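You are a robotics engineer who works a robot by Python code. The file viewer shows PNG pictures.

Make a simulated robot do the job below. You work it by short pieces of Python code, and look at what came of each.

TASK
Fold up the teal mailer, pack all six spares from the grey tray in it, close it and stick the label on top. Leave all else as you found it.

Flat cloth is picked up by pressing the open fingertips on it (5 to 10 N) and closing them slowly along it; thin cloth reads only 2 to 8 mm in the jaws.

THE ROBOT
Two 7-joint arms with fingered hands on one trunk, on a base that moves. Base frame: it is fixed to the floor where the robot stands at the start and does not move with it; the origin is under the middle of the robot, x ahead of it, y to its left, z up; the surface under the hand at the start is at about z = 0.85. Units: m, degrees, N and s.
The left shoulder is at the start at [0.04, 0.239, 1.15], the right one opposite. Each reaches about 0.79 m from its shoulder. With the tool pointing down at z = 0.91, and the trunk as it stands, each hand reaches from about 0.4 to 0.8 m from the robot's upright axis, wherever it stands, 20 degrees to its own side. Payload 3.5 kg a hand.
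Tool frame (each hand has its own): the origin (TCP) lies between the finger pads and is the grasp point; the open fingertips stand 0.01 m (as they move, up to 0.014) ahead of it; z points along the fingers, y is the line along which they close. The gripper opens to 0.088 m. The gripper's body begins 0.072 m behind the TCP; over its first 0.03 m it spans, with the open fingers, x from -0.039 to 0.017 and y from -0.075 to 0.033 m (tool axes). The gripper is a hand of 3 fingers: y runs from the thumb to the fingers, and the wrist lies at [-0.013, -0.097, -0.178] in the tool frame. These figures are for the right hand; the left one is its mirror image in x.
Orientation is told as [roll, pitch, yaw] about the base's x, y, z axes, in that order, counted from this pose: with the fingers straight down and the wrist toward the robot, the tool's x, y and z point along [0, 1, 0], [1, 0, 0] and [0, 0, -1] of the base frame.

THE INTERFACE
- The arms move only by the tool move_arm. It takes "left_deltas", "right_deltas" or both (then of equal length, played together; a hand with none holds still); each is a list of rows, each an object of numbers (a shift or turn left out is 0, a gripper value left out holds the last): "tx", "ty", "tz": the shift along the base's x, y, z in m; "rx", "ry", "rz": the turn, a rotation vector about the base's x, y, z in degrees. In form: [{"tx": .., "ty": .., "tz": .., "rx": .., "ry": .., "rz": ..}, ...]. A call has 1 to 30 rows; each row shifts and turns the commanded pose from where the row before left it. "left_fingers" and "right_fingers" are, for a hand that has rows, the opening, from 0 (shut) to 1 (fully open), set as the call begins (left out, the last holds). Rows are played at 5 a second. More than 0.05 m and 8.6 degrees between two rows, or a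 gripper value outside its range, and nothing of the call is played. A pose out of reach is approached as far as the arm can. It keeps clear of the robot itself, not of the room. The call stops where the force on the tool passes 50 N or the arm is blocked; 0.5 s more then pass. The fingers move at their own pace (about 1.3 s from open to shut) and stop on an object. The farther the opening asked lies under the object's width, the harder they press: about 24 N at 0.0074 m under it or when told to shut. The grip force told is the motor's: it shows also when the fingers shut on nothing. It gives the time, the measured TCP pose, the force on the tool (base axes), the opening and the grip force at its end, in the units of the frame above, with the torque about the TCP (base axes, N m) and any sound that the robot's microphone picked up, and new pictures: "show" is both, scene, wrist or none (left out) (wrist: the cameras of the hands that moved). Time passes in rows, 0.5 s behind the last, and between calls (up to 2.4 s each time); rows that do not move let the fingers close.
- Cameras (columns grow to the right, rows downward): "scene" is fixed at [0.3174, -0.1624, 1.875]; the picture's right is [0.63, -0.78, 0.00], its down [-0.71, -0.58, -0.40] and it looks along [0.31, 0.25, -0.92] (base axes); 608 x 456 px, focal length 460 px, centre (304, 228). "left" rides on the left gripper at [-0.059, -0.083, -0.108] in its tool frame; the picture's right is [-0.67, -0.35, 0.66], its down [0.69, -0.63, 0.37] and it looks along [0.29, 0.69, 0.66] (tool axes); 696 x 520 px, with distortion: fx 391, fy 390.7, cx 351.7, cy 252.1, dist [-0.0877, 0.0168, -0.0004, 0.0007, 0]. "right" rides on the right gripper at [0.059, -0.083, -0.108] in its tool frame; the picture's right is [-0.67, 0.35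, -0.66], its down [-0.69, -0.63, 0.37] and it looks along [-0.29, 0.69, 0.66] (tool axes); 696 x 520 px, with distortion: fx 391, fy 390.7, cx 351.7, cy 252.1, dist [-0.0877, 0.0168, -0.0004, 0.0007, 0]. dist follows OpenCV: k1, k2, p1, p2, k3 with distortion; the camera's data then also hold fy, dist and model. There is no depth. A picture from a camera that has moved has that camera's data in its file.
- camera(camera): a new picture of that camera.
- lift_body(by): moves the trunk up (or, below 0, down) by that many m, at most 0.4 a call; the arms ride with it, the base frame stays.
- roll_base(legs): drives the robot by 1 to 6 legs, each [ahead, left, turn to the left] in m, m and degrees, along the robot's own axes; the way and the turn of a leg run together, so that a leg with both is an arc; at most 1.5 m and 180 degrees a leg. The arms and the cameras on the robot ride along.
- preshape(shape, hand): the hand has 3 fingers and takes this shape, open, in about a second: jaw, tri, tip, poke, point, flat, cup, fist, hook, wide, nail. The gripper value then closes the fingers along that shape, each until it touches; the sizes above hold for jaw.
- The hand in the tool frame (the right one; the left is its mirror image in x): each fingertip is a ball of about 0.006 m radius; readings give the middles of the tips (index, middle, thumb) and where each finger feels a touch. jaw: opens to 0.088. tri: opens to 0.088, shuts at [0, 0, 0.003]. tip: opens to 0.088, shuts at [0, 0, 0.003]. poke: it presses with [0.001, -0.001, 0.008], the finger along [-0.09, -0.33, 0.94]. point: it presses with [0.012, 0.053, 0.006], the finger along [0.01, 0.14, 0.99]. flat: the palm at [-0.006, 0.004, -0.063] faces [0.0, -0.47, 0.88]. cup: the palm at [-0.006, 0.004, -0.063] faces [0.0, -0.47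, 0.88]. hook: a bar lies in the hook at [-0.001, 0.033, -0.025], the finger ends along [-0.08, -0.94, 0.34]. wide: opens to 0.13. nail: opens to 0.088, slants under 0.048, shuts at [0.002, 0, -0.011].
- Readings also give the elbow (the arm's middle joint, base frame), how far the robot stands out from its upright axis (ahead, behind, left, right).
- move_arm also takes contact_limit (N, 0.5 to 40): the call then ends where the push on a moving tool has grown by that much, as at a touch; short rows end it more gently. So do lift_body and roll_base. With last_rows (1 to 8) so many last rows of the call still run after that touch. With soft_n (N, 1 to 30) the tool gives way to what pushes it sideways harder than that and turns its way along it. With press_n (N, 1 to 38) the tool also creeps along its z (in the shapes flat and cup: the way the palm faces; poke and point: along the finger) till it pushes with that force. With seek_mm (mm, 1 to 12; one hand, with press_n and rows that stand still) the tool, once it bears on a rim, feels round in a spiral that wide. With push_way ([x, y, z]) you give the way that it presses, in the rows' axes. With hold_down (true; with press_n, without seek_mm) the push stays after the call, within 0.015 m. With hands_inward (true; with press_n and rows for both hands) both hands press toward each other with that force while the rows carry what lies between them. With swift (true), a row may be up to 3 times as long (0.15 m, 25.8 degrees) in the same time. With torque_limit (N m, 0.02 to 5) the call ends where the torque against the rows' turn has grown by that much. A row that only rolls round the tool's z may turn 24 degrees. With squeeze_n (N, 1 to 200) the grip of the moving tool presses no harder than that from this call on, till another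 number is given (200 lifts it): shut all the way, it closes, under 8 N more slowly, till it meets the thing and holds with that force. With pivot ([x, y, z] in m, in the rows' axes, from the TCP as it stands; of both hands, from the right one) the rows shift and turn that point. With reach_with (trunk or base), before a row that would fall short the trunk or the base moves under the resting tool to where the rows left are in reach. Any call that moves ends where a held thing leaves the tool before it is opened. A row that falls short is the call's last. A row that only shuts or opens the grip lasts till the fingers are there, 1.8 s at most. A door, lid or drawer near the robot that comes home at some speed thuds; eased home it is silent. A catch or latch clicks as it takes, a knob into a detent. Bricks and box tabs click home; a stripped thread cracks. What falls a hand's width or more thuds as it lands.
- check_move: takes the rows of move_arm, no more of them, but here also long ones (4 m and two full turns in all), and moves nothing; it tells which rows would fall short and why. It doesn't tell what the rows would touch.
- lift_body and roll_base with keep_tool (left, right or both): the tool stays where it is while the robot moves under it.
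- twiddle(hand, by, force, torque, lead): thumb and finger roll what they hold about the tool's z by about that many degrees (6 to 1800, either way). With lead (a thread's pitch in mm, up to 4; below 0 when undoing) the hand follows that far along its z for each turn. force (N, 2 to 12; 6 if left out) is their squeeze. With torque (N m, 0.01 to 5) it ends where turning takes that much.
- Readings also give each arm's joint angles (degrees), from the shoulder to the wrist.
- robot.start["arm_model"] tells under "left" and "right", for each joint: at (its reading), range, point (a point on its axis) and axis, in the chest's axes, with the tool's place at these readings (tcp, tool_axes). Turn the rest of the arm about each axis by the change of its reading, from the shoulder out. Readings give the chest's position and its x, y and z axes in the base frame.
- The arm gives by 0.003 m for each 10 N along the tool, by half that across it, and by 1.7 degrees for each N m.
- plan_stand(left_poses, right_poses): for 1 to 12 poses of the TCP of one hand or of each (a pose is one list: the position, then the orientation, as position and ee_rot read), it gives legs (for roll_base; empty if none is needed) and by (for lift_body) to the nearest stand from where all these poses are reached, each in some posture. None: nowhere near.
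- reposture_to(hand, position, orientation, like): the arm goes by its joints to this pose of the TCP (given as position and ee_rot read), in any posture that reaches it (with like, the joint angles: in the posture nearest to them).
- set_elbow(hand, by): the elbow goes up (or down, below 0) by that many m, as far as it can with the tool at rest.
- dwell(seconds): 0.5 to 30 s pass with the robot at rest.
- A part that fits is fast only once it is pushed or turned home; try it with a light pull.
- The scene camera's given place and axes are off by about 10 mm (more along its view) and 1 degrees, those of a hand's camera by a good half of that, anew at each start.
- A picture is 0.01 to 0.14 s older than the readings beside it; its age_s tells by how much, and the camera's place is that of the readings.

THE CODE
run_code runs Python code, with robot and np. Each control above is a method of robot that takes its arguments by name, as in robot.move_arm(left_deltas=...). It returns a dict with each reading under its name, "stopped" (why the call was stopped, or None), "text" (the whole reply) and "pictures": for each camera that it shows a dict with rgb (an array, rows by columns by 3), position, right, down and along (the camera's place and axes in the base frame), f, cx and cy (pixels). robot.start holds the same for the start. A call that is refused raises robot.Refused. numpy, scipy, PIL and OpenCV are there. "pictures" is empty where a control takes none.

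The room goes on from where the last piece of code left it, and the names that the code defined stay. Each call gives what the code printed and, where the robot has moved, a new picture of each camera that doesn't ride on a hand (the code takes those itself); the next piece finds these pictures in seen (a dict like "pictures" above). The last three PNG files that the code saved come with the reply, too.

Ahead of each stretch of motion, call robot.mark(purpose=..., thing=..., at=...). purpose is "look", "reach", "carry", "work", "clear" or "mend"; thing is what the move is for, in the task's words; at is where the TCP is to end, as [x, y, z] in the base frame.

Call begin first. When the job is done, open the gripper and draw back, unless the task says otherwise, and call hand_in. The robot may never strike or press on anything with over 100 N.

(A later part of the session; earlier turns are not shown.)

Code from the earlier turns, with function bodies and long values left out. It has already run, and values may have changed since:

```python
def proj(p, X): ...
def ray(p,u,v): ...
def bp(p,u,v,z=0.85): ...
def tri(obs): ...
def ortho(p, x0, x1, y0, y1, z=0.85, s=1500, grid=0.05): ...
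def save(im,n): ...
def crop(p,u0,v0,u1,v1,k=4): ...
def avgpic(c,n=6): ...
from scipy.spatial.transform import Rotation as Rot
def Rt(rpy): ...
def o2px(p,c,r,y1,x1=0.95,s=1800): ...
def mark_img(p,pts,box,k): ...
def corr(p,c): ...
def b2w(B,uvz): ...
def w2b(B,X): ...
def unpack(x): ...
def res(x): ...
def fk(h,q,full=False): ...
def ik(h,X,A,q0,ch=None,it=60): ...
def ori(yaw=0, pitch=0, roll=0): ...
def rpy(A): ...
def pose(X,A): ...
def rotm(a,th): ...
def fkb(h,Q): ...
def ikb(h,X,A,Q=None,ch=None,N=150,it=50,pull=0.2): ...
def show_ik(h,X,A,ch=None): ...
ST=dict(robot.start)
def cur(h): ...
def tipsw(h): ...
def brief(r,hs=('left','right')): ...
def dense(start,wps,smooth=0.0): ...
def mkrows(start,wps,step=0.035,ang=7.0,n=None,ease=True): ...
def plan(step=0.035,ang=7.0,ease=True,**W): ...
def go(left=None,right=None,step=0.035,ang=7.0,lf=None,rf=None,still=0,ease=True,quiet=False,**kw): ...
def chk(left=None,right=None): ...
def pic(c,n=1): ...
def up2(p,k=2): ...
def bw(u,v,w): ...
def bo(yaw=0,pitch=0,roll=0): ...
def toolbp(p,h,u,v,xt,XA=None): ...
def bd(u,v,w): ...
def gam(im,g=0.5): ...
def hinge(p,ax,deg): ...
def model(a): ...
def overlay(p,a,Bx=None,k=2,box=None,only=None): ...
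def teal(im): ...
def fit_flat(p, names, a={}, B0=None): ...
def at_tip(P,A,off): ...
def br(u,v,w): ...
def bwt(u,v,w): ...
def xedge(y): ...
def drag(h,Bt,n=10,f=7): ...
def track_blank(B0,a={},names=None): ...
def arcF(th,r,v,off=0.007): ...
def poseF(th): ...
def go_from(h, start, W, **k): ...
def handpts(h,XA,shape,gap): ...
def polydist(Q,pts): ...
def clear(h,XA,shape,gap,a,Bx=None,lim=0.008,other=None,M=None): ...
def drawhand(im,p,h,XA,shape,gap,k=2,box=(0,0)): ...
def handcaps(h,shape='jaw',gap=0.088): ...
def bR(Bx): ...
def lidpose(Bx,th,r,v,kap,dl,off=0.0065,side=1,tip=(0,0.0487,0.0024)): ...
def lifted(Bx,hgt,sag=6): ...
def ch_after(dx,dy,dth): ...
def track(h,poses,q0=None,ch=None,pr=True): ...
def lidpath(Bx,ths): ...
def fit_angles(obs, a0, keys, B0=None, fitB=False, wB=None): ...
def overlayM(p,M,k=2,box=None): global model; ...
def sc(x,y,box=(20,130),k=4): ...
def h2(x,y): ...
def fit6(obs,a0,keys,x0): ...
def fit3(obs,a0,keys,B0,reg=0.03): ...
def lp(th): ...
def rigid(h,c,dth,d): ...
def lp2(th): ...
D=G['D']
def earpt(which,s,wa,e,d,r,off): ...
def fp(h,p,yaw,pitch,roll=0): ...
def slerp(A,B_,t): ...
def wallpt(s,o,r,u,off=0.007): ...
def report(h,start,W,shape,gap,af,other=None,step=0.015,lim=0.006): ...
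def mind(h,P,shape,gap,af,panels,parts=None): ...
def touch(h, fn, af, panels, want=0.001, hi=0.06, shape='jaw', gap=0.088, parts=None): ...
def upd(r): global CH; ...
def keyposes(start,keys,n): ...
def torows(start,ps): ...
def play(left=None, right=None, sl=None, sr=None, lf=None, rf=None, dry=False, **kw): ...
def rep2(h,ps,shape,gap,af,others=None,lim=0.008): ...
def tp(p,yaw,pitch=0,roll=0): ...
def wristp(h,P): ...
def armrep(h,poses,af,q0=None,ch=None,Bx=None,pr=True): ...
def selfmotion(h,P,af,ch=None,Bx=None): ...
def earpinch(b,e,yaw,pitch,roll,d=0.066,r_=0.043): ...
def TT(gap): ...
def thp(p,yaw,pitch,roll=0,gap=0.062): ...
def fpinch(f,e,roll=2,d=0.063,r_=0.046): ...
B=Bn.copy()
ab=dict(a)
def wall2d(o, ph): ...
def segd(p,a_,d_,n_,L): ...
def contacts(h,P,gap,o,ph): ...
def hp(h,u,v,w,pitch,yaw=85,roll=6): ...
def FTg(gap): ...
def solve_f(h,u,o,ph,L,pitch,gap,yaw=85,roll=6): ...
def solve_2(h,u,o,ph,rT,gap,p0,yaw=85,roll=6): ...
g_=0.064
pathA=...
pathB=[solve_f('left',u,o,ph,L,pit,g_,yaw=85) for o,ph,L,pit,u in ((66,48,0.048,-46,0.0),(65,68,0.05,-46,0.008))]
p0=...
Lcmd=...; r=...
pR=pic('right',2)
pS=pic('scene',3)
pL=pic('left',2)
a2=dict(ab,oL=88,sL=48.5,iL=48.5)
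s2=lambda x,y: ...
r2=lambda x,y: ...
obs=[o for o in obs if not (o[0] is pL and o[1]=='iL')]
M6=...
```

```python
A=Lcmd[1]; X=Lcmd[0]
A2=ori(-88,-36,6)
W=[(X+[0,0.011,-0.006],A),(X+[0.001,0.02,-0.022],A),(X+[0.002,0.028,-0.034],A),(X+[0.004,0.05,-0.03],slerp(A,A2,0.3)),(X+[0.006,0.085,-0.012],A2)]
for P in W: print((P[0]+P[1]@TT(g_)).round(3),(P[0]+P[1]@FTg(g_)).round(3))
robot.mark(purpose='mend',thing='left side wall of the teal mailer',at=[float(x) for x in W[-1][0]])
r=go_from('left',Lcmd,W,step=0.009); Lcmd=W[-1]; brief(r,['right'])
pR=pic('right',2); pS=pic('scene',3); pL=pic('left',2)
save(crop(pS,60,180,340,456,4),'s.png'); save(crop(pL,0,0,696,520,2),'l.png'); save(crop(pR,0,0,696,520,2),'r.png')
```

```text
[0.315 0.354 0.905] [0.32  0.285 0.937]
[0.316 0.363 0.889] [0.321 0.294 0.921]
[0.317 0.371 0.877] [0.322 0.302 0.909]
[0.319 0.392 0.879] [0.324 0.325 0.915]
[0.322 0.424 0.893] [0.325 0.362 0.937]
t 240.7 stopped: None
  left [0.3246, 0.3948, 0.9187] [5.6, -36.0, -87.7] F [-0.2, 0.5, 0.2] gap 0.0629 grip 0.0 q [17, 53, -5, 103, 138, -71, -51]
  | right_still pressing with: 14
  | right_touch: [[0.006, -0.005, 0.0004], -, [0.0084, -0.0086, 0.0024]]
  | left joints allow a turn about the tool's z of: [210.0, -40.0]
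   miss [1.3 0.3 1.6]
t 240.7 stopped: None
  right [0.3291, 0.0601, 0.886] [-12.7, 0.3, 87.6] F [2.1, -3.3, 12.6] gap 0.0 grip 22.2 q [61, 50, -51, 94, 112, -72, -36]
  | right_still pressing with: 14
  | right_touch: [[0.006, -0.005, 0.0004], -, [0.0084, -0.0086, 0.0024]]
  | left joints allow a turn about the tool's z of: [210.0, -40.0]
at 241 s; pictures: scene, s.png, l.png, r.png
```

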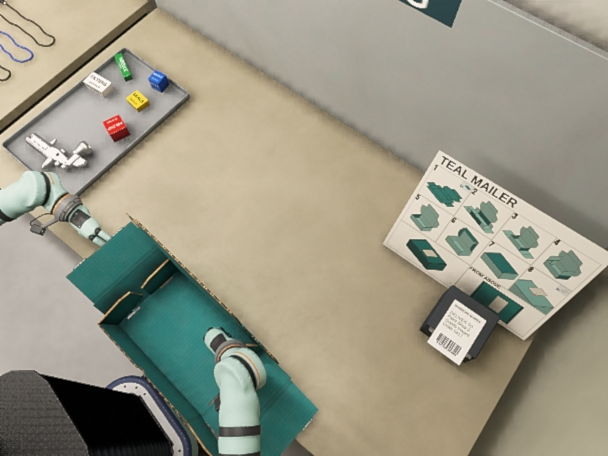

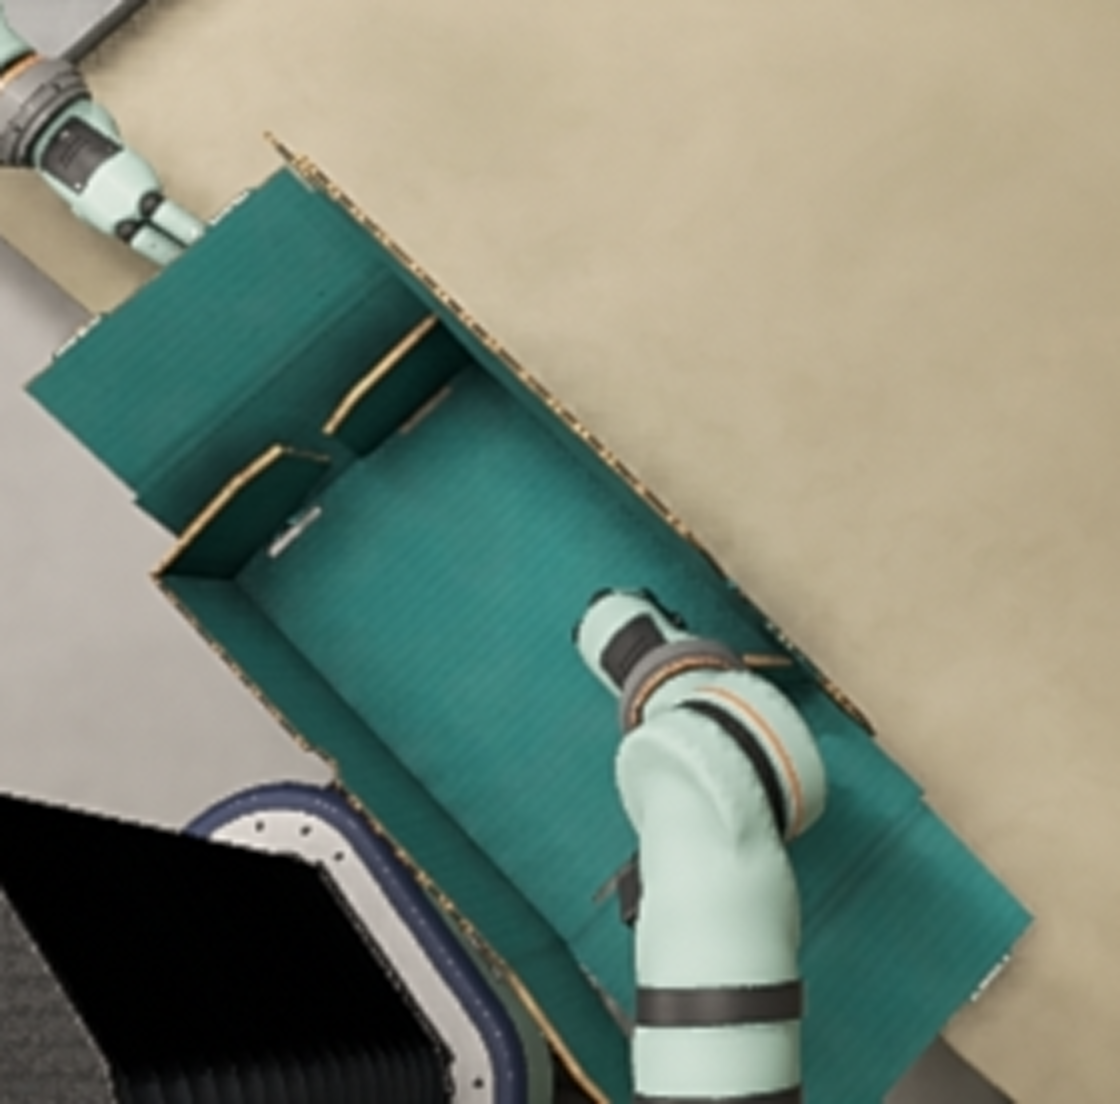

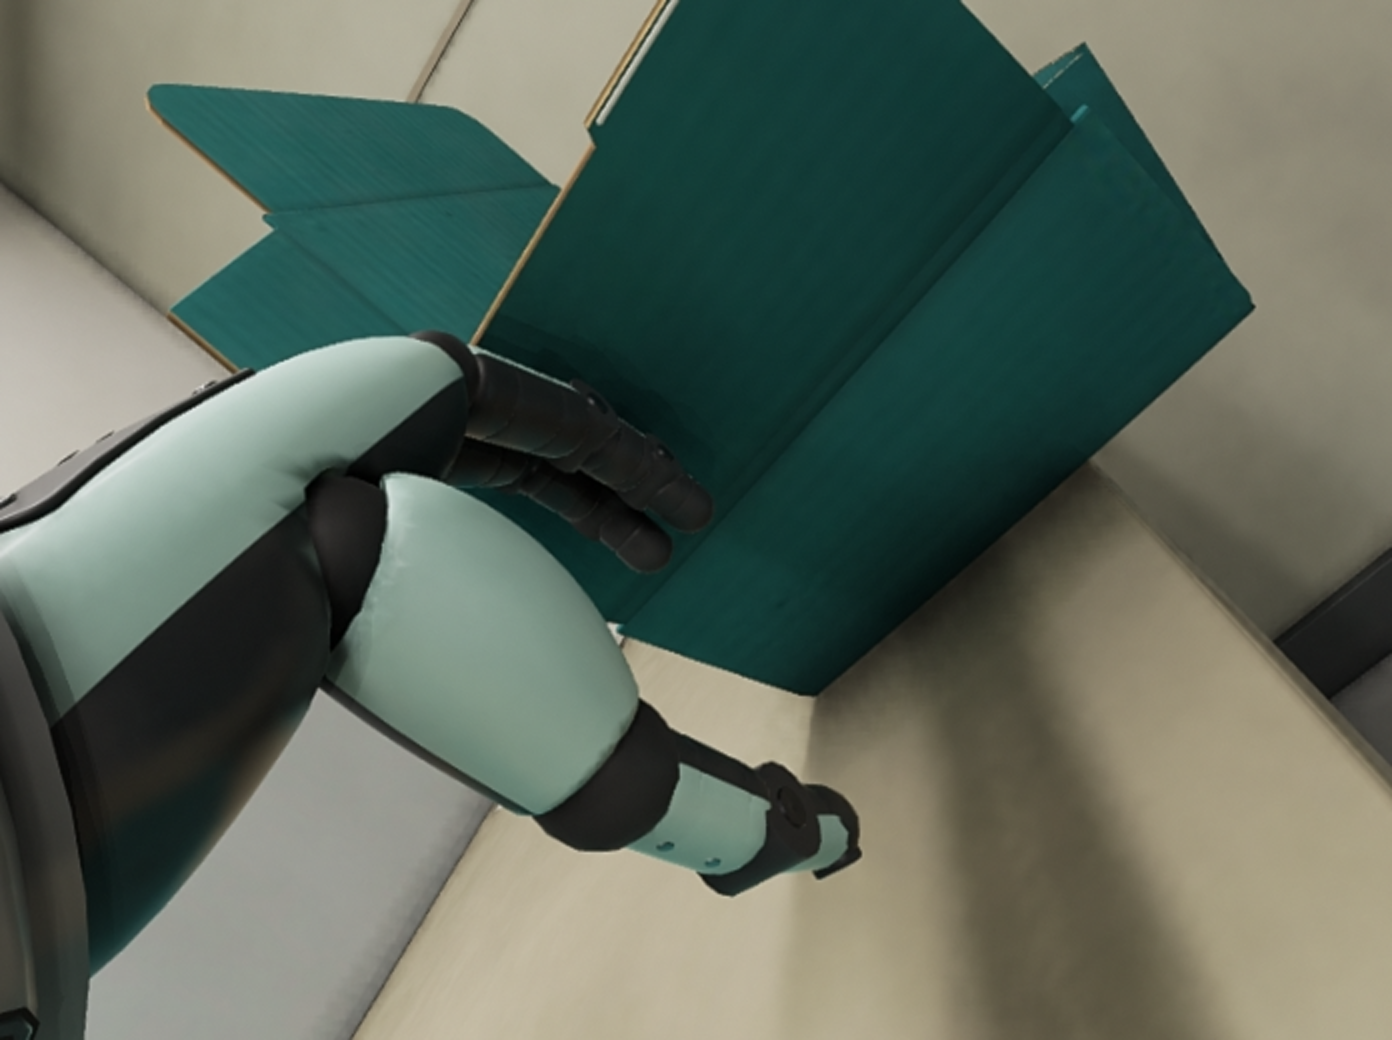

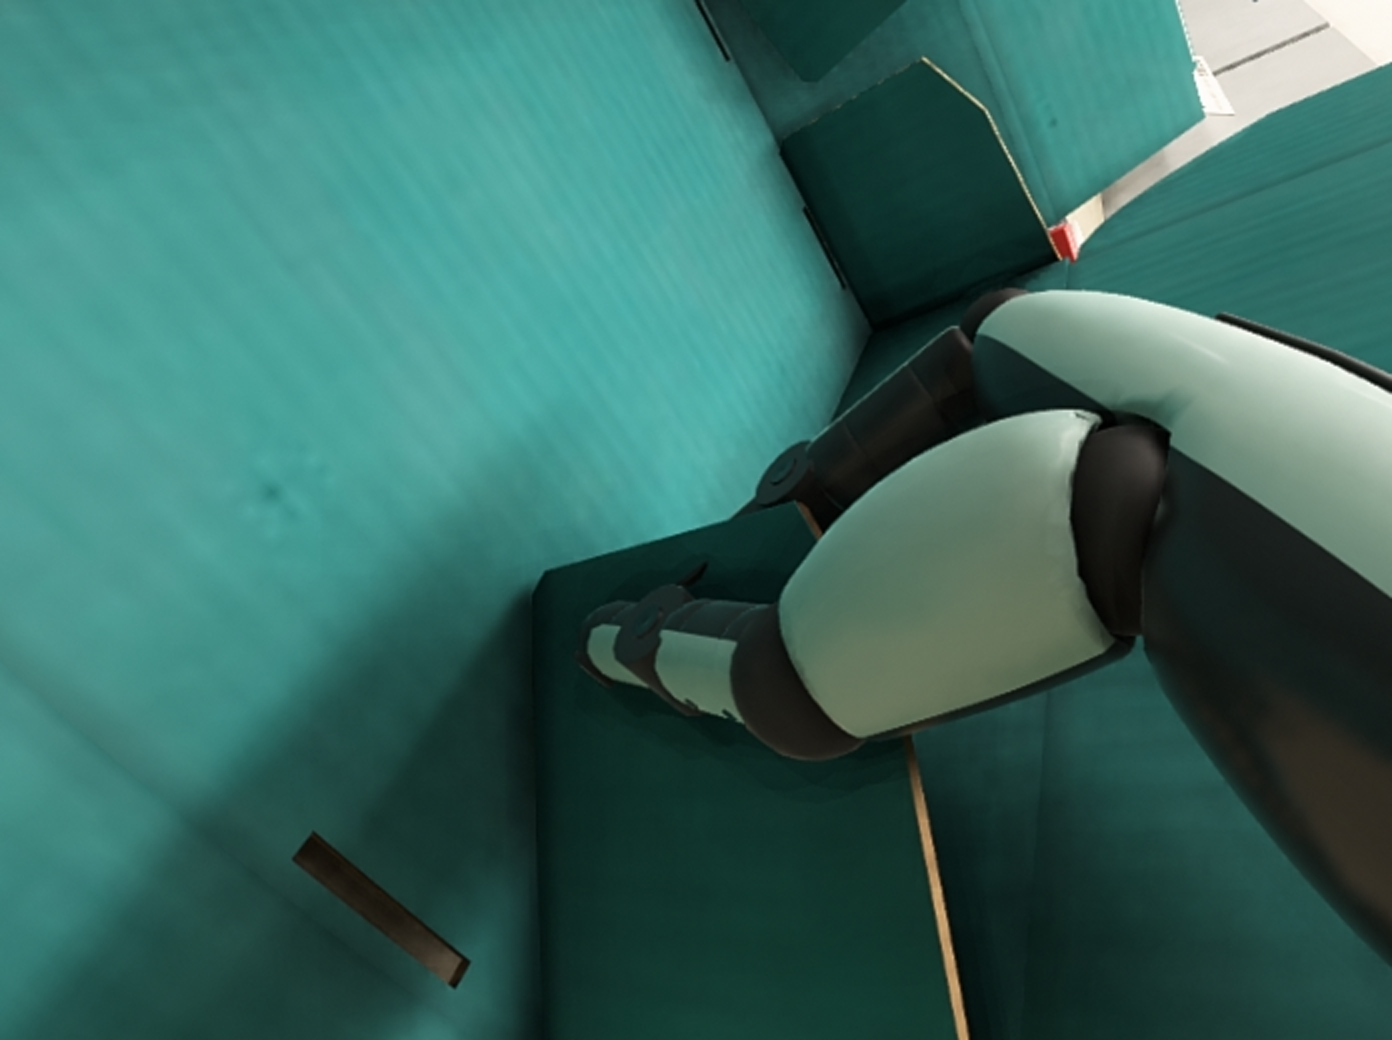

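```python
import inspect
pS=pic('scene',4);pL=pic('left',2);pR=pic('right',2)
save(gam(crop(pS,60,180,360,440,4)) if False else crop(pS,60,180,360,440,4),'s.png') if False else None
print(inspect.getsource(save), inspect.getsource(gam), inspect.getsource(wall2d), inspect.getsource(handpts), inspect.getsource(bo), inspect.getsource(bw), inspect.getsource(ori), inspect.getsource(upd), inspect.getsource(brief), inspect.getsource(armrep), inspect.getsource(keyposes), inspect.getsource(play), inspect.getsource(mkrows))
```

```text
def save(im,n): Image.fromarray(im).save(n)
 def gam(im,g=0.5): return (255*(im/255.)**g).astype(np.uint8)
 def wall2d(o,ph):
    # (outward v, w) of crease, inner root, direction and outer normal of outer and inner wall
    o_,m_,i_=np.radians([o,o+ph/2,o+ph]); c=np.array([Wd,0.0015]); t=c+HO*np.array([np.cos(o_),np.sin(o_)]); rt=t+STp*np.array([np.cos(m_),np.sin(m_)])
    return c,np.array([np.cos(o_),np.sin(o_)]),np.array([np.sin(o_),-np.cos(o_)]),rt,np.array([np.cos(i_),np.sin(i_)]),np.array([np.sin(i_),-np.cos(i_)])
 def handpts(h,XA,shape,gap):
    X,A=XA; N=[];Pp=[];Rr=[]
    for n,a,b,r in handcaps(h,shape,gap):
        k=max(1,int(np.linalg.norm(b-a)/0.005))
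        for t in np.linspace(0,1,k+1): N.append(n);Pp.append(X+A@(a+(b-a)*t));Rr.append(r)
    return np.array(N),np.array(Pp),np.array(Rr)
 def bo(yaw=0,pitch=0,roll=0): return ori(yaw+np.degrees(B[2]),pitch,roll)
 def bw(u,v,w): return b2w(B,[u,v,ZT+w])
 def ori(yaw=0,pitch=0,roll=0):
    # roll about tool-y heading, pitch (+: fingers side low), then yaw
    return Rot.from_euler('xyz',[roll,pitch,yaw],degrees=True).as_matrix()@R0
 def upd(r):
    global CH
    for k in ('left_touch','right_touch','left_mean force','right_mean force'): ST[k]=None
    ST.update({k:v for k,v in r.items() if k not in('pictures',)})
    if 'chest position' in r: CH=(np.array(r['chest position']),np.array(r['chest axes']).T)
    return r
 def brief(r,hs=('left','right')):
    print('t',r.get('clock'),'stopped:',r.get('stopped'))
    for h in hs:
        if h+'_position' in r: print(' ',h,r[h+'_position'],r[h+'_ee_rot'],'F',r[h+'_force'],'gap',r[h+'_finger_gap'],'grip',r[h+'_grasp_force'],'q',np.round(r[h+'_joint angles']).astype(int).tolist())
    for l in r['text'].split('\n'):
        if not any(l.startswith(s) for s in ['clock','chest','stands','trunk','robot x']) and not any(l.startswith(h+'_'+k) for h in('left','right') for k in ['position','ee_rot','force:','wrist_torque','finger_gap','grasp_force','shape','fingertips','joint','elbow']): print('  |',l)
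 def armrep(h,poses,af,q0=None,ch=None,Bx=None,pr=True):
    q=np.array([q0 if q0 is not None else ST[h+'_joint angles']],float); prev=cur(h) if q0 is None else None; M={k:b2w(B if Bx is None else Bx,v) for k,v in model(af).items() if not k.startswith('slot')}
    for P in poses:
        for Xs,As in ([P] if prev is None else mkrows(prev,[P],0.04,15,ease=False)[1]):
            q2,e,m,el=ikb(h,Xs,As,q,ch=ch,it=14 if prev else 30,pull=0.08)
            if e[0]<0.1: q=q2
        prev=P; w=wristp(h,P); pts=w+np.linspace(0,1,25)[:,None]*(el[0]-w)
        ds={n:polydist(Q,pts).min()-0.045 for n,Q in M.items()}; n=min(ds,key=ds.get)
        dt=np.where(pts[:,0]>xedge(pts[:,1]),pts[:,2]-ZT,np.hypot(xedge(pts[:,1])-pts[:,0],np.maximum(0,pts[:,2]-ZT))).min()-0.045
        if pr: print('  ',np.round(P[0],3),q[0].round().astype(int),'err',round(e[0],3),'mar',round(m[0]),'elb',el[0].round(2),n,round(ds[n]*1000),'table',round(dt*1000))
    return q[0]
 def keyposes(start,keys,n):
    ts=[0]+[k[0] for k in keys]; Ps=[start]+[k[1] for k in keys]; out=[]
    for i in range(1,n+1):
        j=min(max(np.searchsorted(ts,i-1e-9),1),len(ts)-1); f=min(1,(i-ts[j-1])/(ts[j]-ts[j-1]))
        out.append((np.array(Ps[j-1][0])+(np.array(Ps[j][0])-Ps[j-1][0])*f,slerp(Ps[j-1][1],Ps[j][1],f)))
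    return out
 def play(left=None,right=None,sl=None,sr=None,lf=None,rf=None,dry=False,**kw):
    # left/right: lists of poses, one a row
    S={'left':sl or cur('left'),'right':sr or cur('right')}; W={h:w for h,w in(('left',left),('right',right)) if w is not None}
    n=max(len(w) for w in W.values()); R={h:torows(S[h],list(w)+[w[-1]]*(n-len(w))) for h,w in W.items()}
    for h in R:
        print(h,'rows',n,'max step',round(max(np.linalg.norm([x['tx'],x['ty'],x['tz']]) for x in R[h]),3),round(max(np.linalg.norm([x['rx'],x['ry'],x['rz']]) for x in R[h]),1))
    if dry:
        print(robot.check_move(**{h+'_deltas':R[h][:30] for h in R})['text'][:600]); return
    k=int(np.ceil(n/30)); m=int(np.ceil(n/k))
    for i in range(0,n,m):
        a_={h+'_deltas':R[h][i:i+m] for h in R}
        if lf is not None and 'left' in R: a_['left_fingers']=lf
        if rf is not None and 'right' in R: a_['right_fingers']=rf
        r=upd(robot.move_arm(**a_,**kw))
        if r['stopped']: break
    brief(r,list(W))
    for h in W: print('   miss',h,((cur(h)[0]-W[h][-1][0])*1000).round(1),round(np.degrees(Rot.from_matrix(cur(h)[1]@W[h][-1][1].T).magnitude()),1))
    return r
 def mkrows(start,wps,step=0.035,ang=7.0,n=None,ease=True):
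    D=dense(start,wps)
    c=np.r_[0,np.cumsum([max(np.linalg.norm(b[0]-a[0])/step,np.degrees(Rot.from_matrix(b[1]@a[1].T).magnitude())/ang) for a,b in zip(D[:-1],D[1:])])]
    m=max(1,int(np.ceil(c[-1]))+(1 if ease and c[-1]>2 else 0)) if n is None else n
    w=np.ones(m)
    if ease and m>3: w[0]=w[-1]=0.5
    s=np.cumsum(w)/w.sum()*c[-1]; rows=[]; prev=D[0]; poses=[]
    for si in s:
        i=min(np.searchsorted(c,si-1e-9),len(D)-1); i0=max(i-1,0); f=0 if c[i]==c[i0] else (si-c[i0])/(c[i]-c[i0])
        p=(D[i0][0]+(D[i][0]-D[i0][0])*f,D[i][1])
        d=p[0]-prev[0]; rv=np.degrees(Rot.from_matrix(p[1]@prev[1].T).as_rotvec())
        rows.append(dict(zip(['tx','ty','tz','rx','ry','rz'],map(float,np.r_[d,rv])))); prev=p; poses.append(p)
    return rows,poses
at 241 s; pictures: none, as the robot has not moved
```

```python
s2=lambda x,y:sc(x,y,(60,180),4)
obs=[(pS,'iL',1,s2(25,388)),(pS,'iL',2,s2(289,168)),(pS,'front',5,s2(156,575)),(pS,'base',3,s2(236,578)),(pS,'dL',5,s2(267,133)),(pS,'iR',2,s2(1033,918)),(pS,'oL',1,s2(134,501)),(pS,'efL',2,s2(277,448)),(pS,'ebL',2,s2(326,431)),
(pL,'oL',0,h2(1255,306)),(pL,'oL',1,h2(1083,105)),(pL,'oL',2,h2(620,627)),(pL,'oL',3,h2(813,697)),(pL,'dL',5,h2(170,315)),(pR,'iL',2,h2(1205,118)),(pR,'ebL',2,h2(924,58))]
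a0=dict(ab); a0.update(oL=58,sL=-8,iL=-8,ebR=135,b=92,dL=0,oR=0)
a1,B1=fit3(obs,a0,['f','b','l','efL','ebL','oL','iL','dL'],np.array([0.29,0.145,np.radians(-5)]))
save(overlay(pS,a1,B1,4,(60,150,360,440)),'s.png'); save(overlay(pL,a1,B1,2),'l.png'); save(overlay(pR,a1,B1,2),'r.png')
```

```text
[0.2849 0.1447] -4.1 {'f': 76.9, 'b': 92.1, 'l': 0.7, 'efL': 86.2, 'efR': -6.8, 'ebL': 87.7, 'oL': 62.3, 'sL': -8, 'iL': -5.4, 'ebR': 135, 'dL': -2.1, 'oR': 0} res [0.7 0.6 0.8 0.2 0.9 0.5 0.4 0.3 0.3 0.6 0.4 0.6 0.9 1.2 0.9 0.2]
at 241 s; pictures: s.png, l.png, r.png
```

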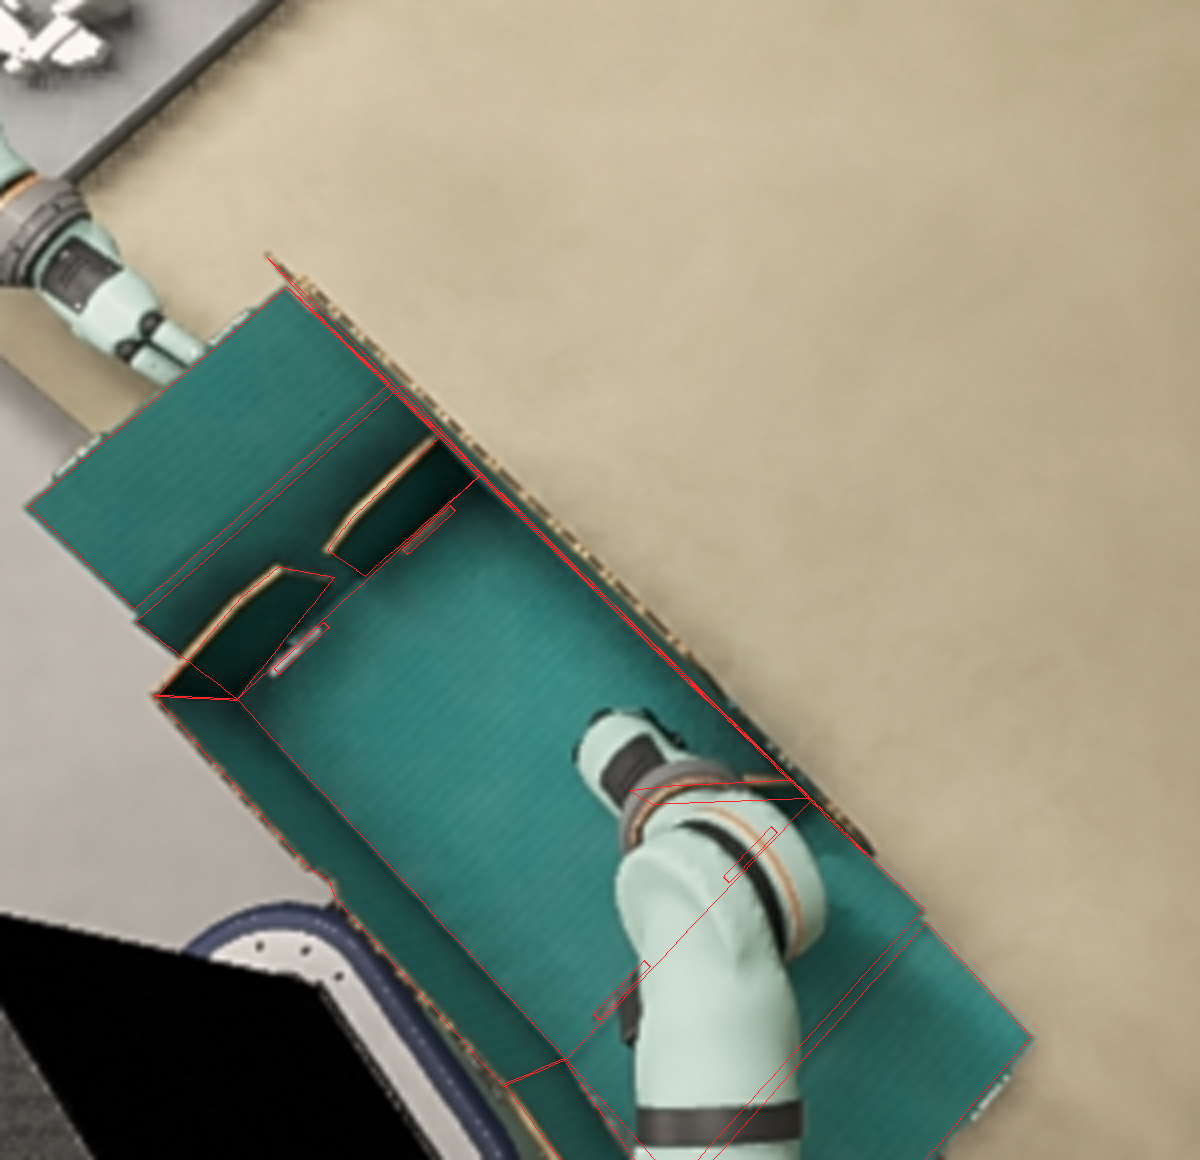

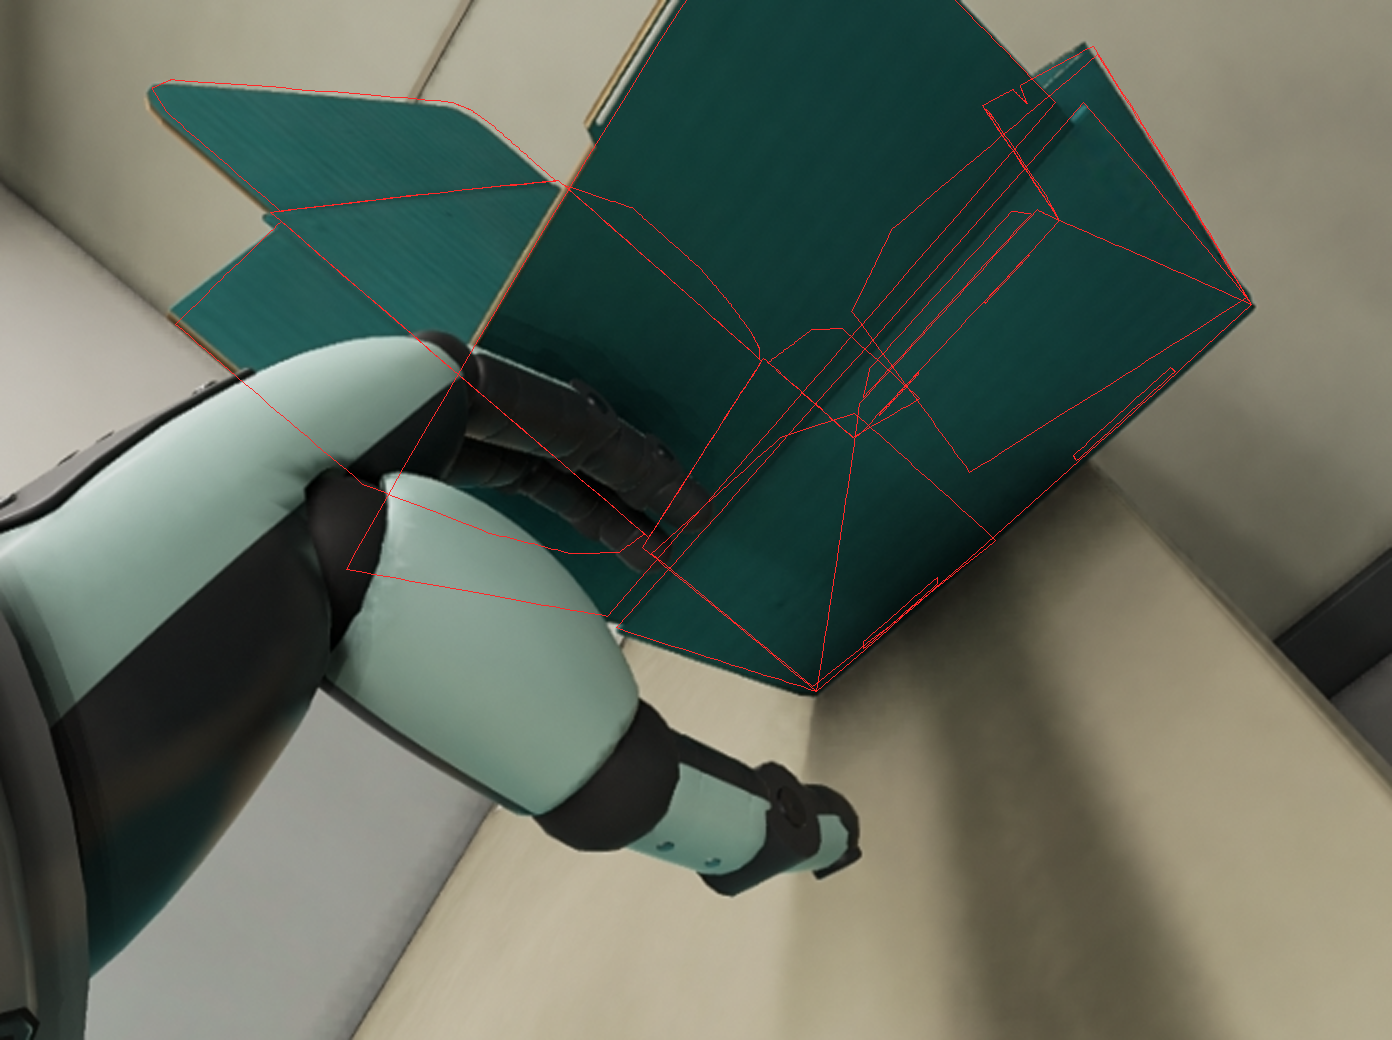

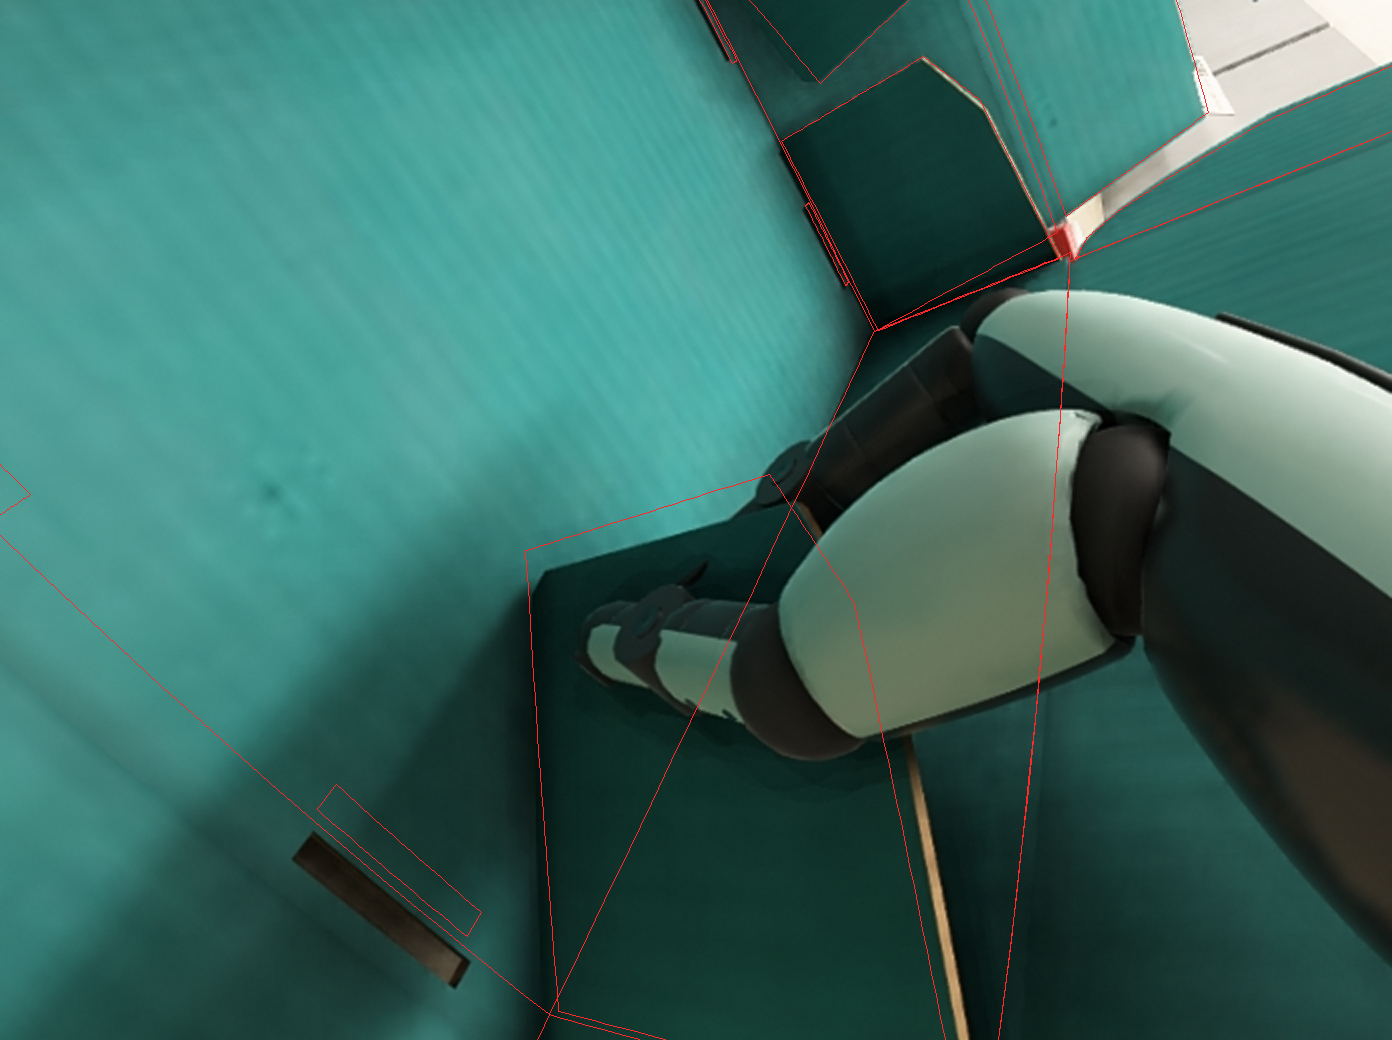

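```python
obs2=obs+[(pR,'slot1R',0,h2(312,832)),(pR,'slot1R',1,h2(470,962)),(pR,'slot1R',2,h2(455,988)),(pR,'slot1R',3,h2(293,858)),(pR,'ebR',1,h2(545,572)),(pR,'base',2,h2(876,331))]
a2,B2=fit3(obs2,a1,['f','b','l','efL','ebL','oL','iL','dL','ebR'],B1)
save(overlay(pS,a2,B2,4,(100,220,360,456)),'s.png'); save(overlay(pR,a2,B2,2),'r.png')
print(w2b(B2,cur('right')[0]), w2b(B2,cur('left')[0]))
```

```text
[0.2856 0.1389] -3.82 {'f': 77.0, 'b': 92.3, 'l': -1.0, 'efL': 82.2, 'efR': -6.8, 'ebL': 83.9, 'oL': 59.3, 'sL': -8, 'iL': -3.1, 'ebR': 140.0, 'dL': -0.1, 'oR': 0} res [1.8 0.2 1.7 2.  2.2 2.1 1.6 0.3 0.5 2.1 0.8 0.4 2.1 2.9 0.7 0.2 1.6 2.3
 2.4 1.6 0.7 0.9]
[ 0.04865811 -0.07570956  0.886     ] [0.02184296 0.25794488 0.9187    ]
at 241 s; pictures: s.png, r.png
```

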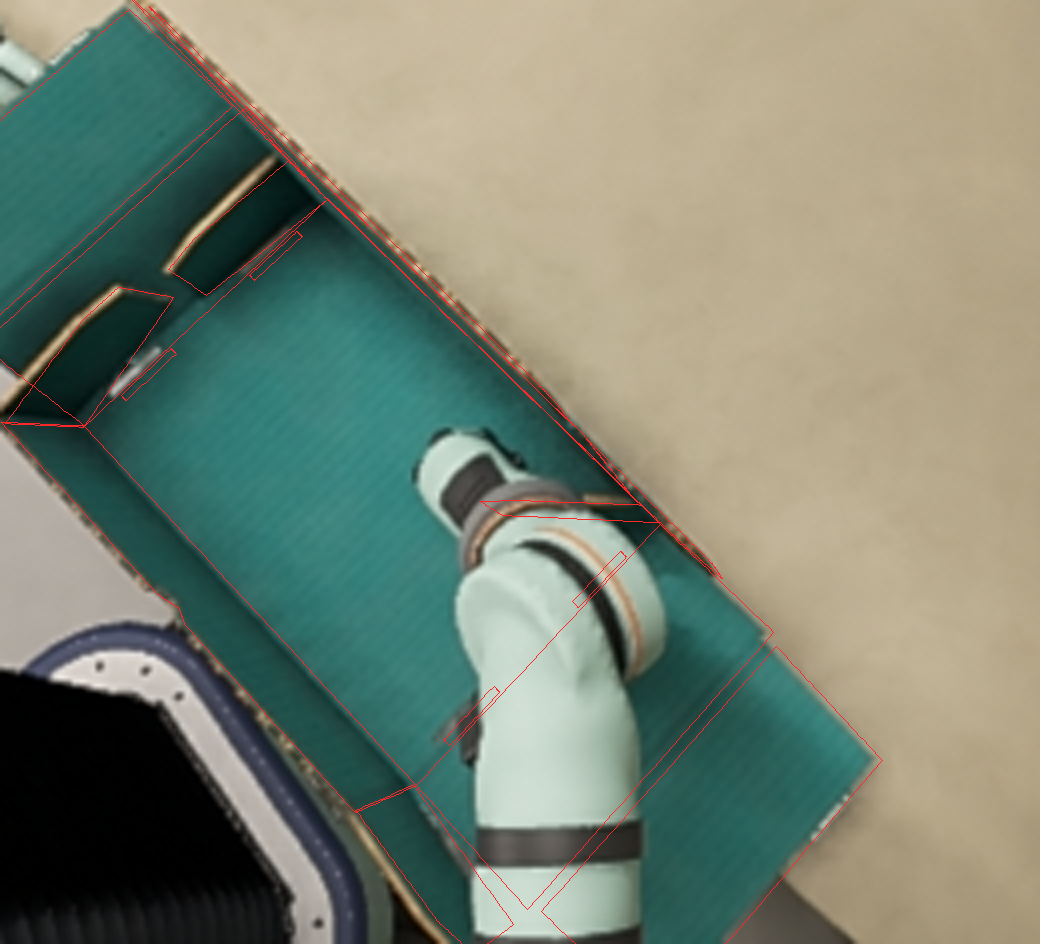

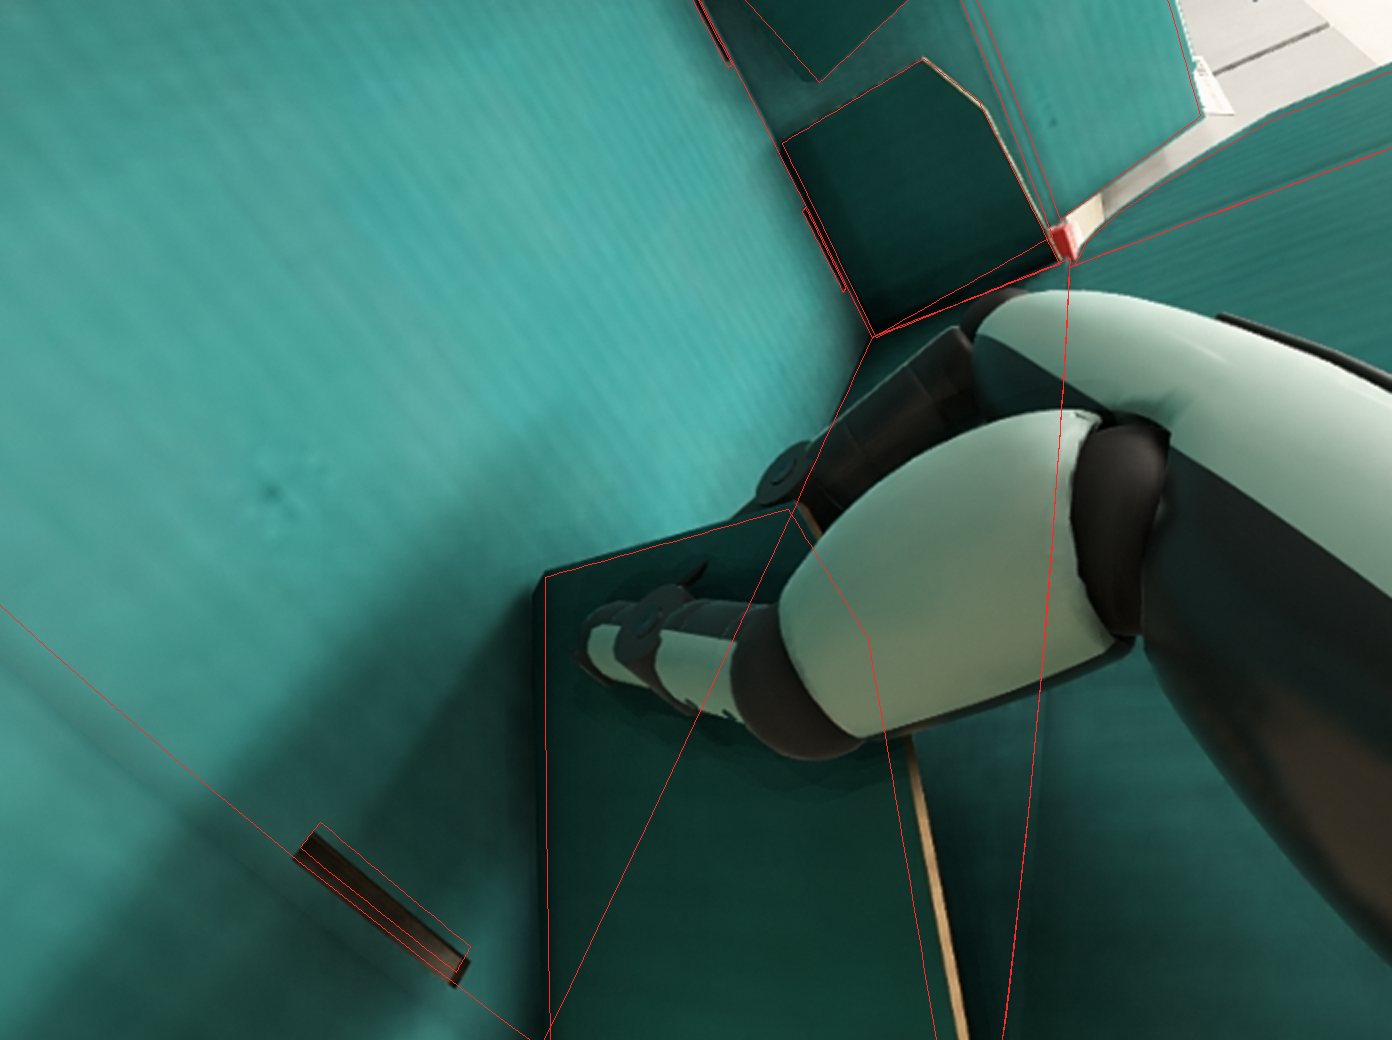

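```python
B=B1.copy(); ab=dict(a1); ab['ebR']=140
def aa(o,ph,b=87,**k):
    a=dict(ab); a.update(oL=o,sL=ph/2,iL=ph/2,b=b); a.update(k); return a
print('now',contacts('left',cur('left'),g_,62,-13), Lcmd[0], cur('left')[0], ST['left_force'], ST['right_force'])
U=0.015
seq=[(62,-10,.040,-40),(68,5,.044,-40),(72,22,.046,-38),(72,45,.046,-34),(70,68,.046,-28)]
Wl=[]
for o,ph,L,p in seq:
    P=solve_f('left',U,o,ph,L,p,g_); Wl.append(P)
    print(o,ph,w2b(B,P[0]).round(3),np.round(contacts('left',P,g_,o,ph),3),clear('left',P,'jaw',g_,aa(o,ph),other=('right',cur('right'),'jaw',0.003)))
p0=-25
for o,ph,rT in [(72,85,.066),(79,91,.063),(88,97,.06),(90,115,.058),(90,132,.052)]:
    P,p0=solve_2('left',U,o,ph,rT,g_,p0); Wl.append(P)
    print(o,ph,round(p0),w2b(B,P[0]).round(3),np.round(contacts('left',P,g_,o,ph),3),clear('left',P,'jaw',g_,aa(o,ph),other=('right',cur('right'),'jaw',0.003)))
armrep('left',Wl,aa(80,90))
```

```text
now (np.float64(-0.0007356517537132684), np.float64(0.06297969348536107), np.float64(0.09970130668981657), np.float64(0.10520518341497231)) [0.32328175 0.3945123  0.91714291] [0.3246 0.3948 0.9187] [-0.2, 0.5, 0.2] [2.1, -3.3, 12.6]
62 -10 [0.012 0.254 0.928] [-0.     0.074  0.097  0.112] {'mid/iL': 1, 'mtip/iL': 8}
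68 5 [0.012 0.226 0.953] [-0.     0.058  0.075  0.113] {'idx/iL': 7, 'itip/iL': 4, 'mtip/iL': 2, 'mid/iL': 1}
72 22 [0.012 0.201 0.964] [-0.     0.046  0.056  0.111] {'idx/iL': 8, 'itip/iL': 1, 'mtip/iL': 2, 'mid/iL': 3}
72 45 [0.012 0.183 0.964] [-0.     0.046  0.04   0.108] {'itip/iL': 1, 'mtip/iL': 2, 'mid/iL': 7}
70 68 [0.012 0.172 0.958] [-0.     0.046  0.028  0.104] {'itip/iL': 1, 'mtip/iL': 2}
72 85 -47 [0.017 0.142 0.941] [-0.     0.056  0.     0.066] {'thm/oL': 5, 'ttip/oL': 1, 'itip/iL': 1, 'mtip/iL': 2}
79 91 -37 [0.017 0.129 0.936] [-0.     0.057  0.     0.063] {'thm/oL': 4, 'ttip/oL': 1, 'itip/iL': 1, 'mtip/iL': 2}
88 97 -25 [0.018 0.115 0.929] [ 0.     0.058 -0.     0.06 ] {'thm/ebL': 6, 'ttip/ebL': 1, 'thm/oL': 3, 'ttip/oL': 1, 'itip/iL': 1, 'mtip/iL': 1}
90 115 -8 [0.018 0.112 0.917] [0.    0.062 0.    0.077] {'thm/ebL': 1, 'ttip/ebL': 1, 'thm/oL': 1, 'ttip/oL': 3, 'thm/iL': 7, 'itip/iL': 1, 'mtip/iL': 1}
90 132 1 [0.018 0.119 0.905] [0.    0.063 0.    0.097] {'thm/ebL': 4, 'ttip/ebL': 6, 'thm/oL': 2, 'ttip/oL': 8, 'thm/iL': 5, 'itip/iL': 1, 'mtip/iL': 1}
   [0.315 0.397 0.928] [ 15  50  -1 103 141 -75 -52] err 0.0 mar 23 elb [0.04 0.69 0.95] dL 218 table 96
   [0.313 0.369 0.953] [ 18  49  -2 107 136 -72 -45] err 0.0 mar 28 elb [0.05 0.68 0.95] dL 193 table 112
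   [0.311 0.345 0.964] [ 21  49  -5 111 130 -70 -39] err 0.0 mar 33 elb [0.07 0.67 0.96] dL 170 table 121
   [0.31  0.326 0.964] [ 24  50  -8 113 124 -68 -34] err 0.0 mar 31 elb [0.08 0.67 0.96] dL 149 table 128
   [0.309 0.315 0.958] [ 28  52 -13 114 118 -68 -27] err 0.0 mar 30 elb [0.1  0.67 0.98] dL 132 table 136
   [0.312 0.285 0.941] [ 21  36  -8 107 125 -66 -46] err 0.0 mar 37 elb [0.06 0.62 0.91] dL 127 table 75
   [0.311 0.272 0.936] [ 26  40 -14 110 115 -65 -35] err 0.0 mar 34 elb [0.09 0.63 0.93] dL 107 table 95
   [0.311 0.258 0.929] [ 34  44 -22 112 105 -67 -21] err 0.0 mar 32 elb [0.12 0.63 0.96] dL 83 table 113
   [0.311 0.255 0.917] [ 46  47 -33 112  99 -77  -4] err 0.0 mar 32 elb [0.17 0.62 1.  ] dL 61 table 129
   [0.311 0.262 0.905] [ 51  48 -39 111  98 -83   2] err 0.0 mar 33 elb [0.18 0.61 1.02] dL 56 table 137
at 241 s; pictures: none, as the robot has not moved
```

```python
X,A=cur('right'); hb=bw(D,0,0.0015); ax=bw(0,1,0)-bw(0,0,0); Rr_=Rot.from_rotvec(np.radians(5.5)*ax).as_matrix()
X2=hb+Rr_@(X-hb)+[0,0,0.0027]; print((X2-X)*1000)
robot.mark(purpose='mend',thing='teal mailer back wall',at=X2.tolist())
r=go(right=[(X2,Rr_@A)],step=0.004,ang=3,still=2)
pS=pic('scene',4);pL=pic('left',2);pR=pic('right',2)
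a_=aa(62,-13,87)
save(overlay(pS,a_,B,4,(60,150,360,440)),'s.png'); save(overlay(pL,a_,B,2),'l.png'); save(overlay(pR,a_,B,2),'r.png')
```

```text
[ 3.48690548 -0.24972586  6.47921751]
t 242.0 stopped: None
  right [0.3326, 0.061, 0.888] [-7.4, 0.0, 87.7] F [-1.4, -0.9, 2.2] gap 0.0 grip 21.6 q [64, 48, -52, 89, 118, -76, -35]
  | left_mean force: [-0.17, 0.13, -0.19]
  | left_touch: [-, [0.009, 0.0584, -0.0324], -]
  | right_mean force: [-0.97, -0.52, 2.43]
  | right_touch: [[0.0057, -0.0035, 0.0015], -, [0.0083, -0.0074, 0.0024]]
  | right joints allow a turn about the tool's z of: [140.0, -210.0]
   miss right [ 0.   1.1 -4.5] 0.3
at 242 s; pictures: scene, s.png, l.png, r.png
```

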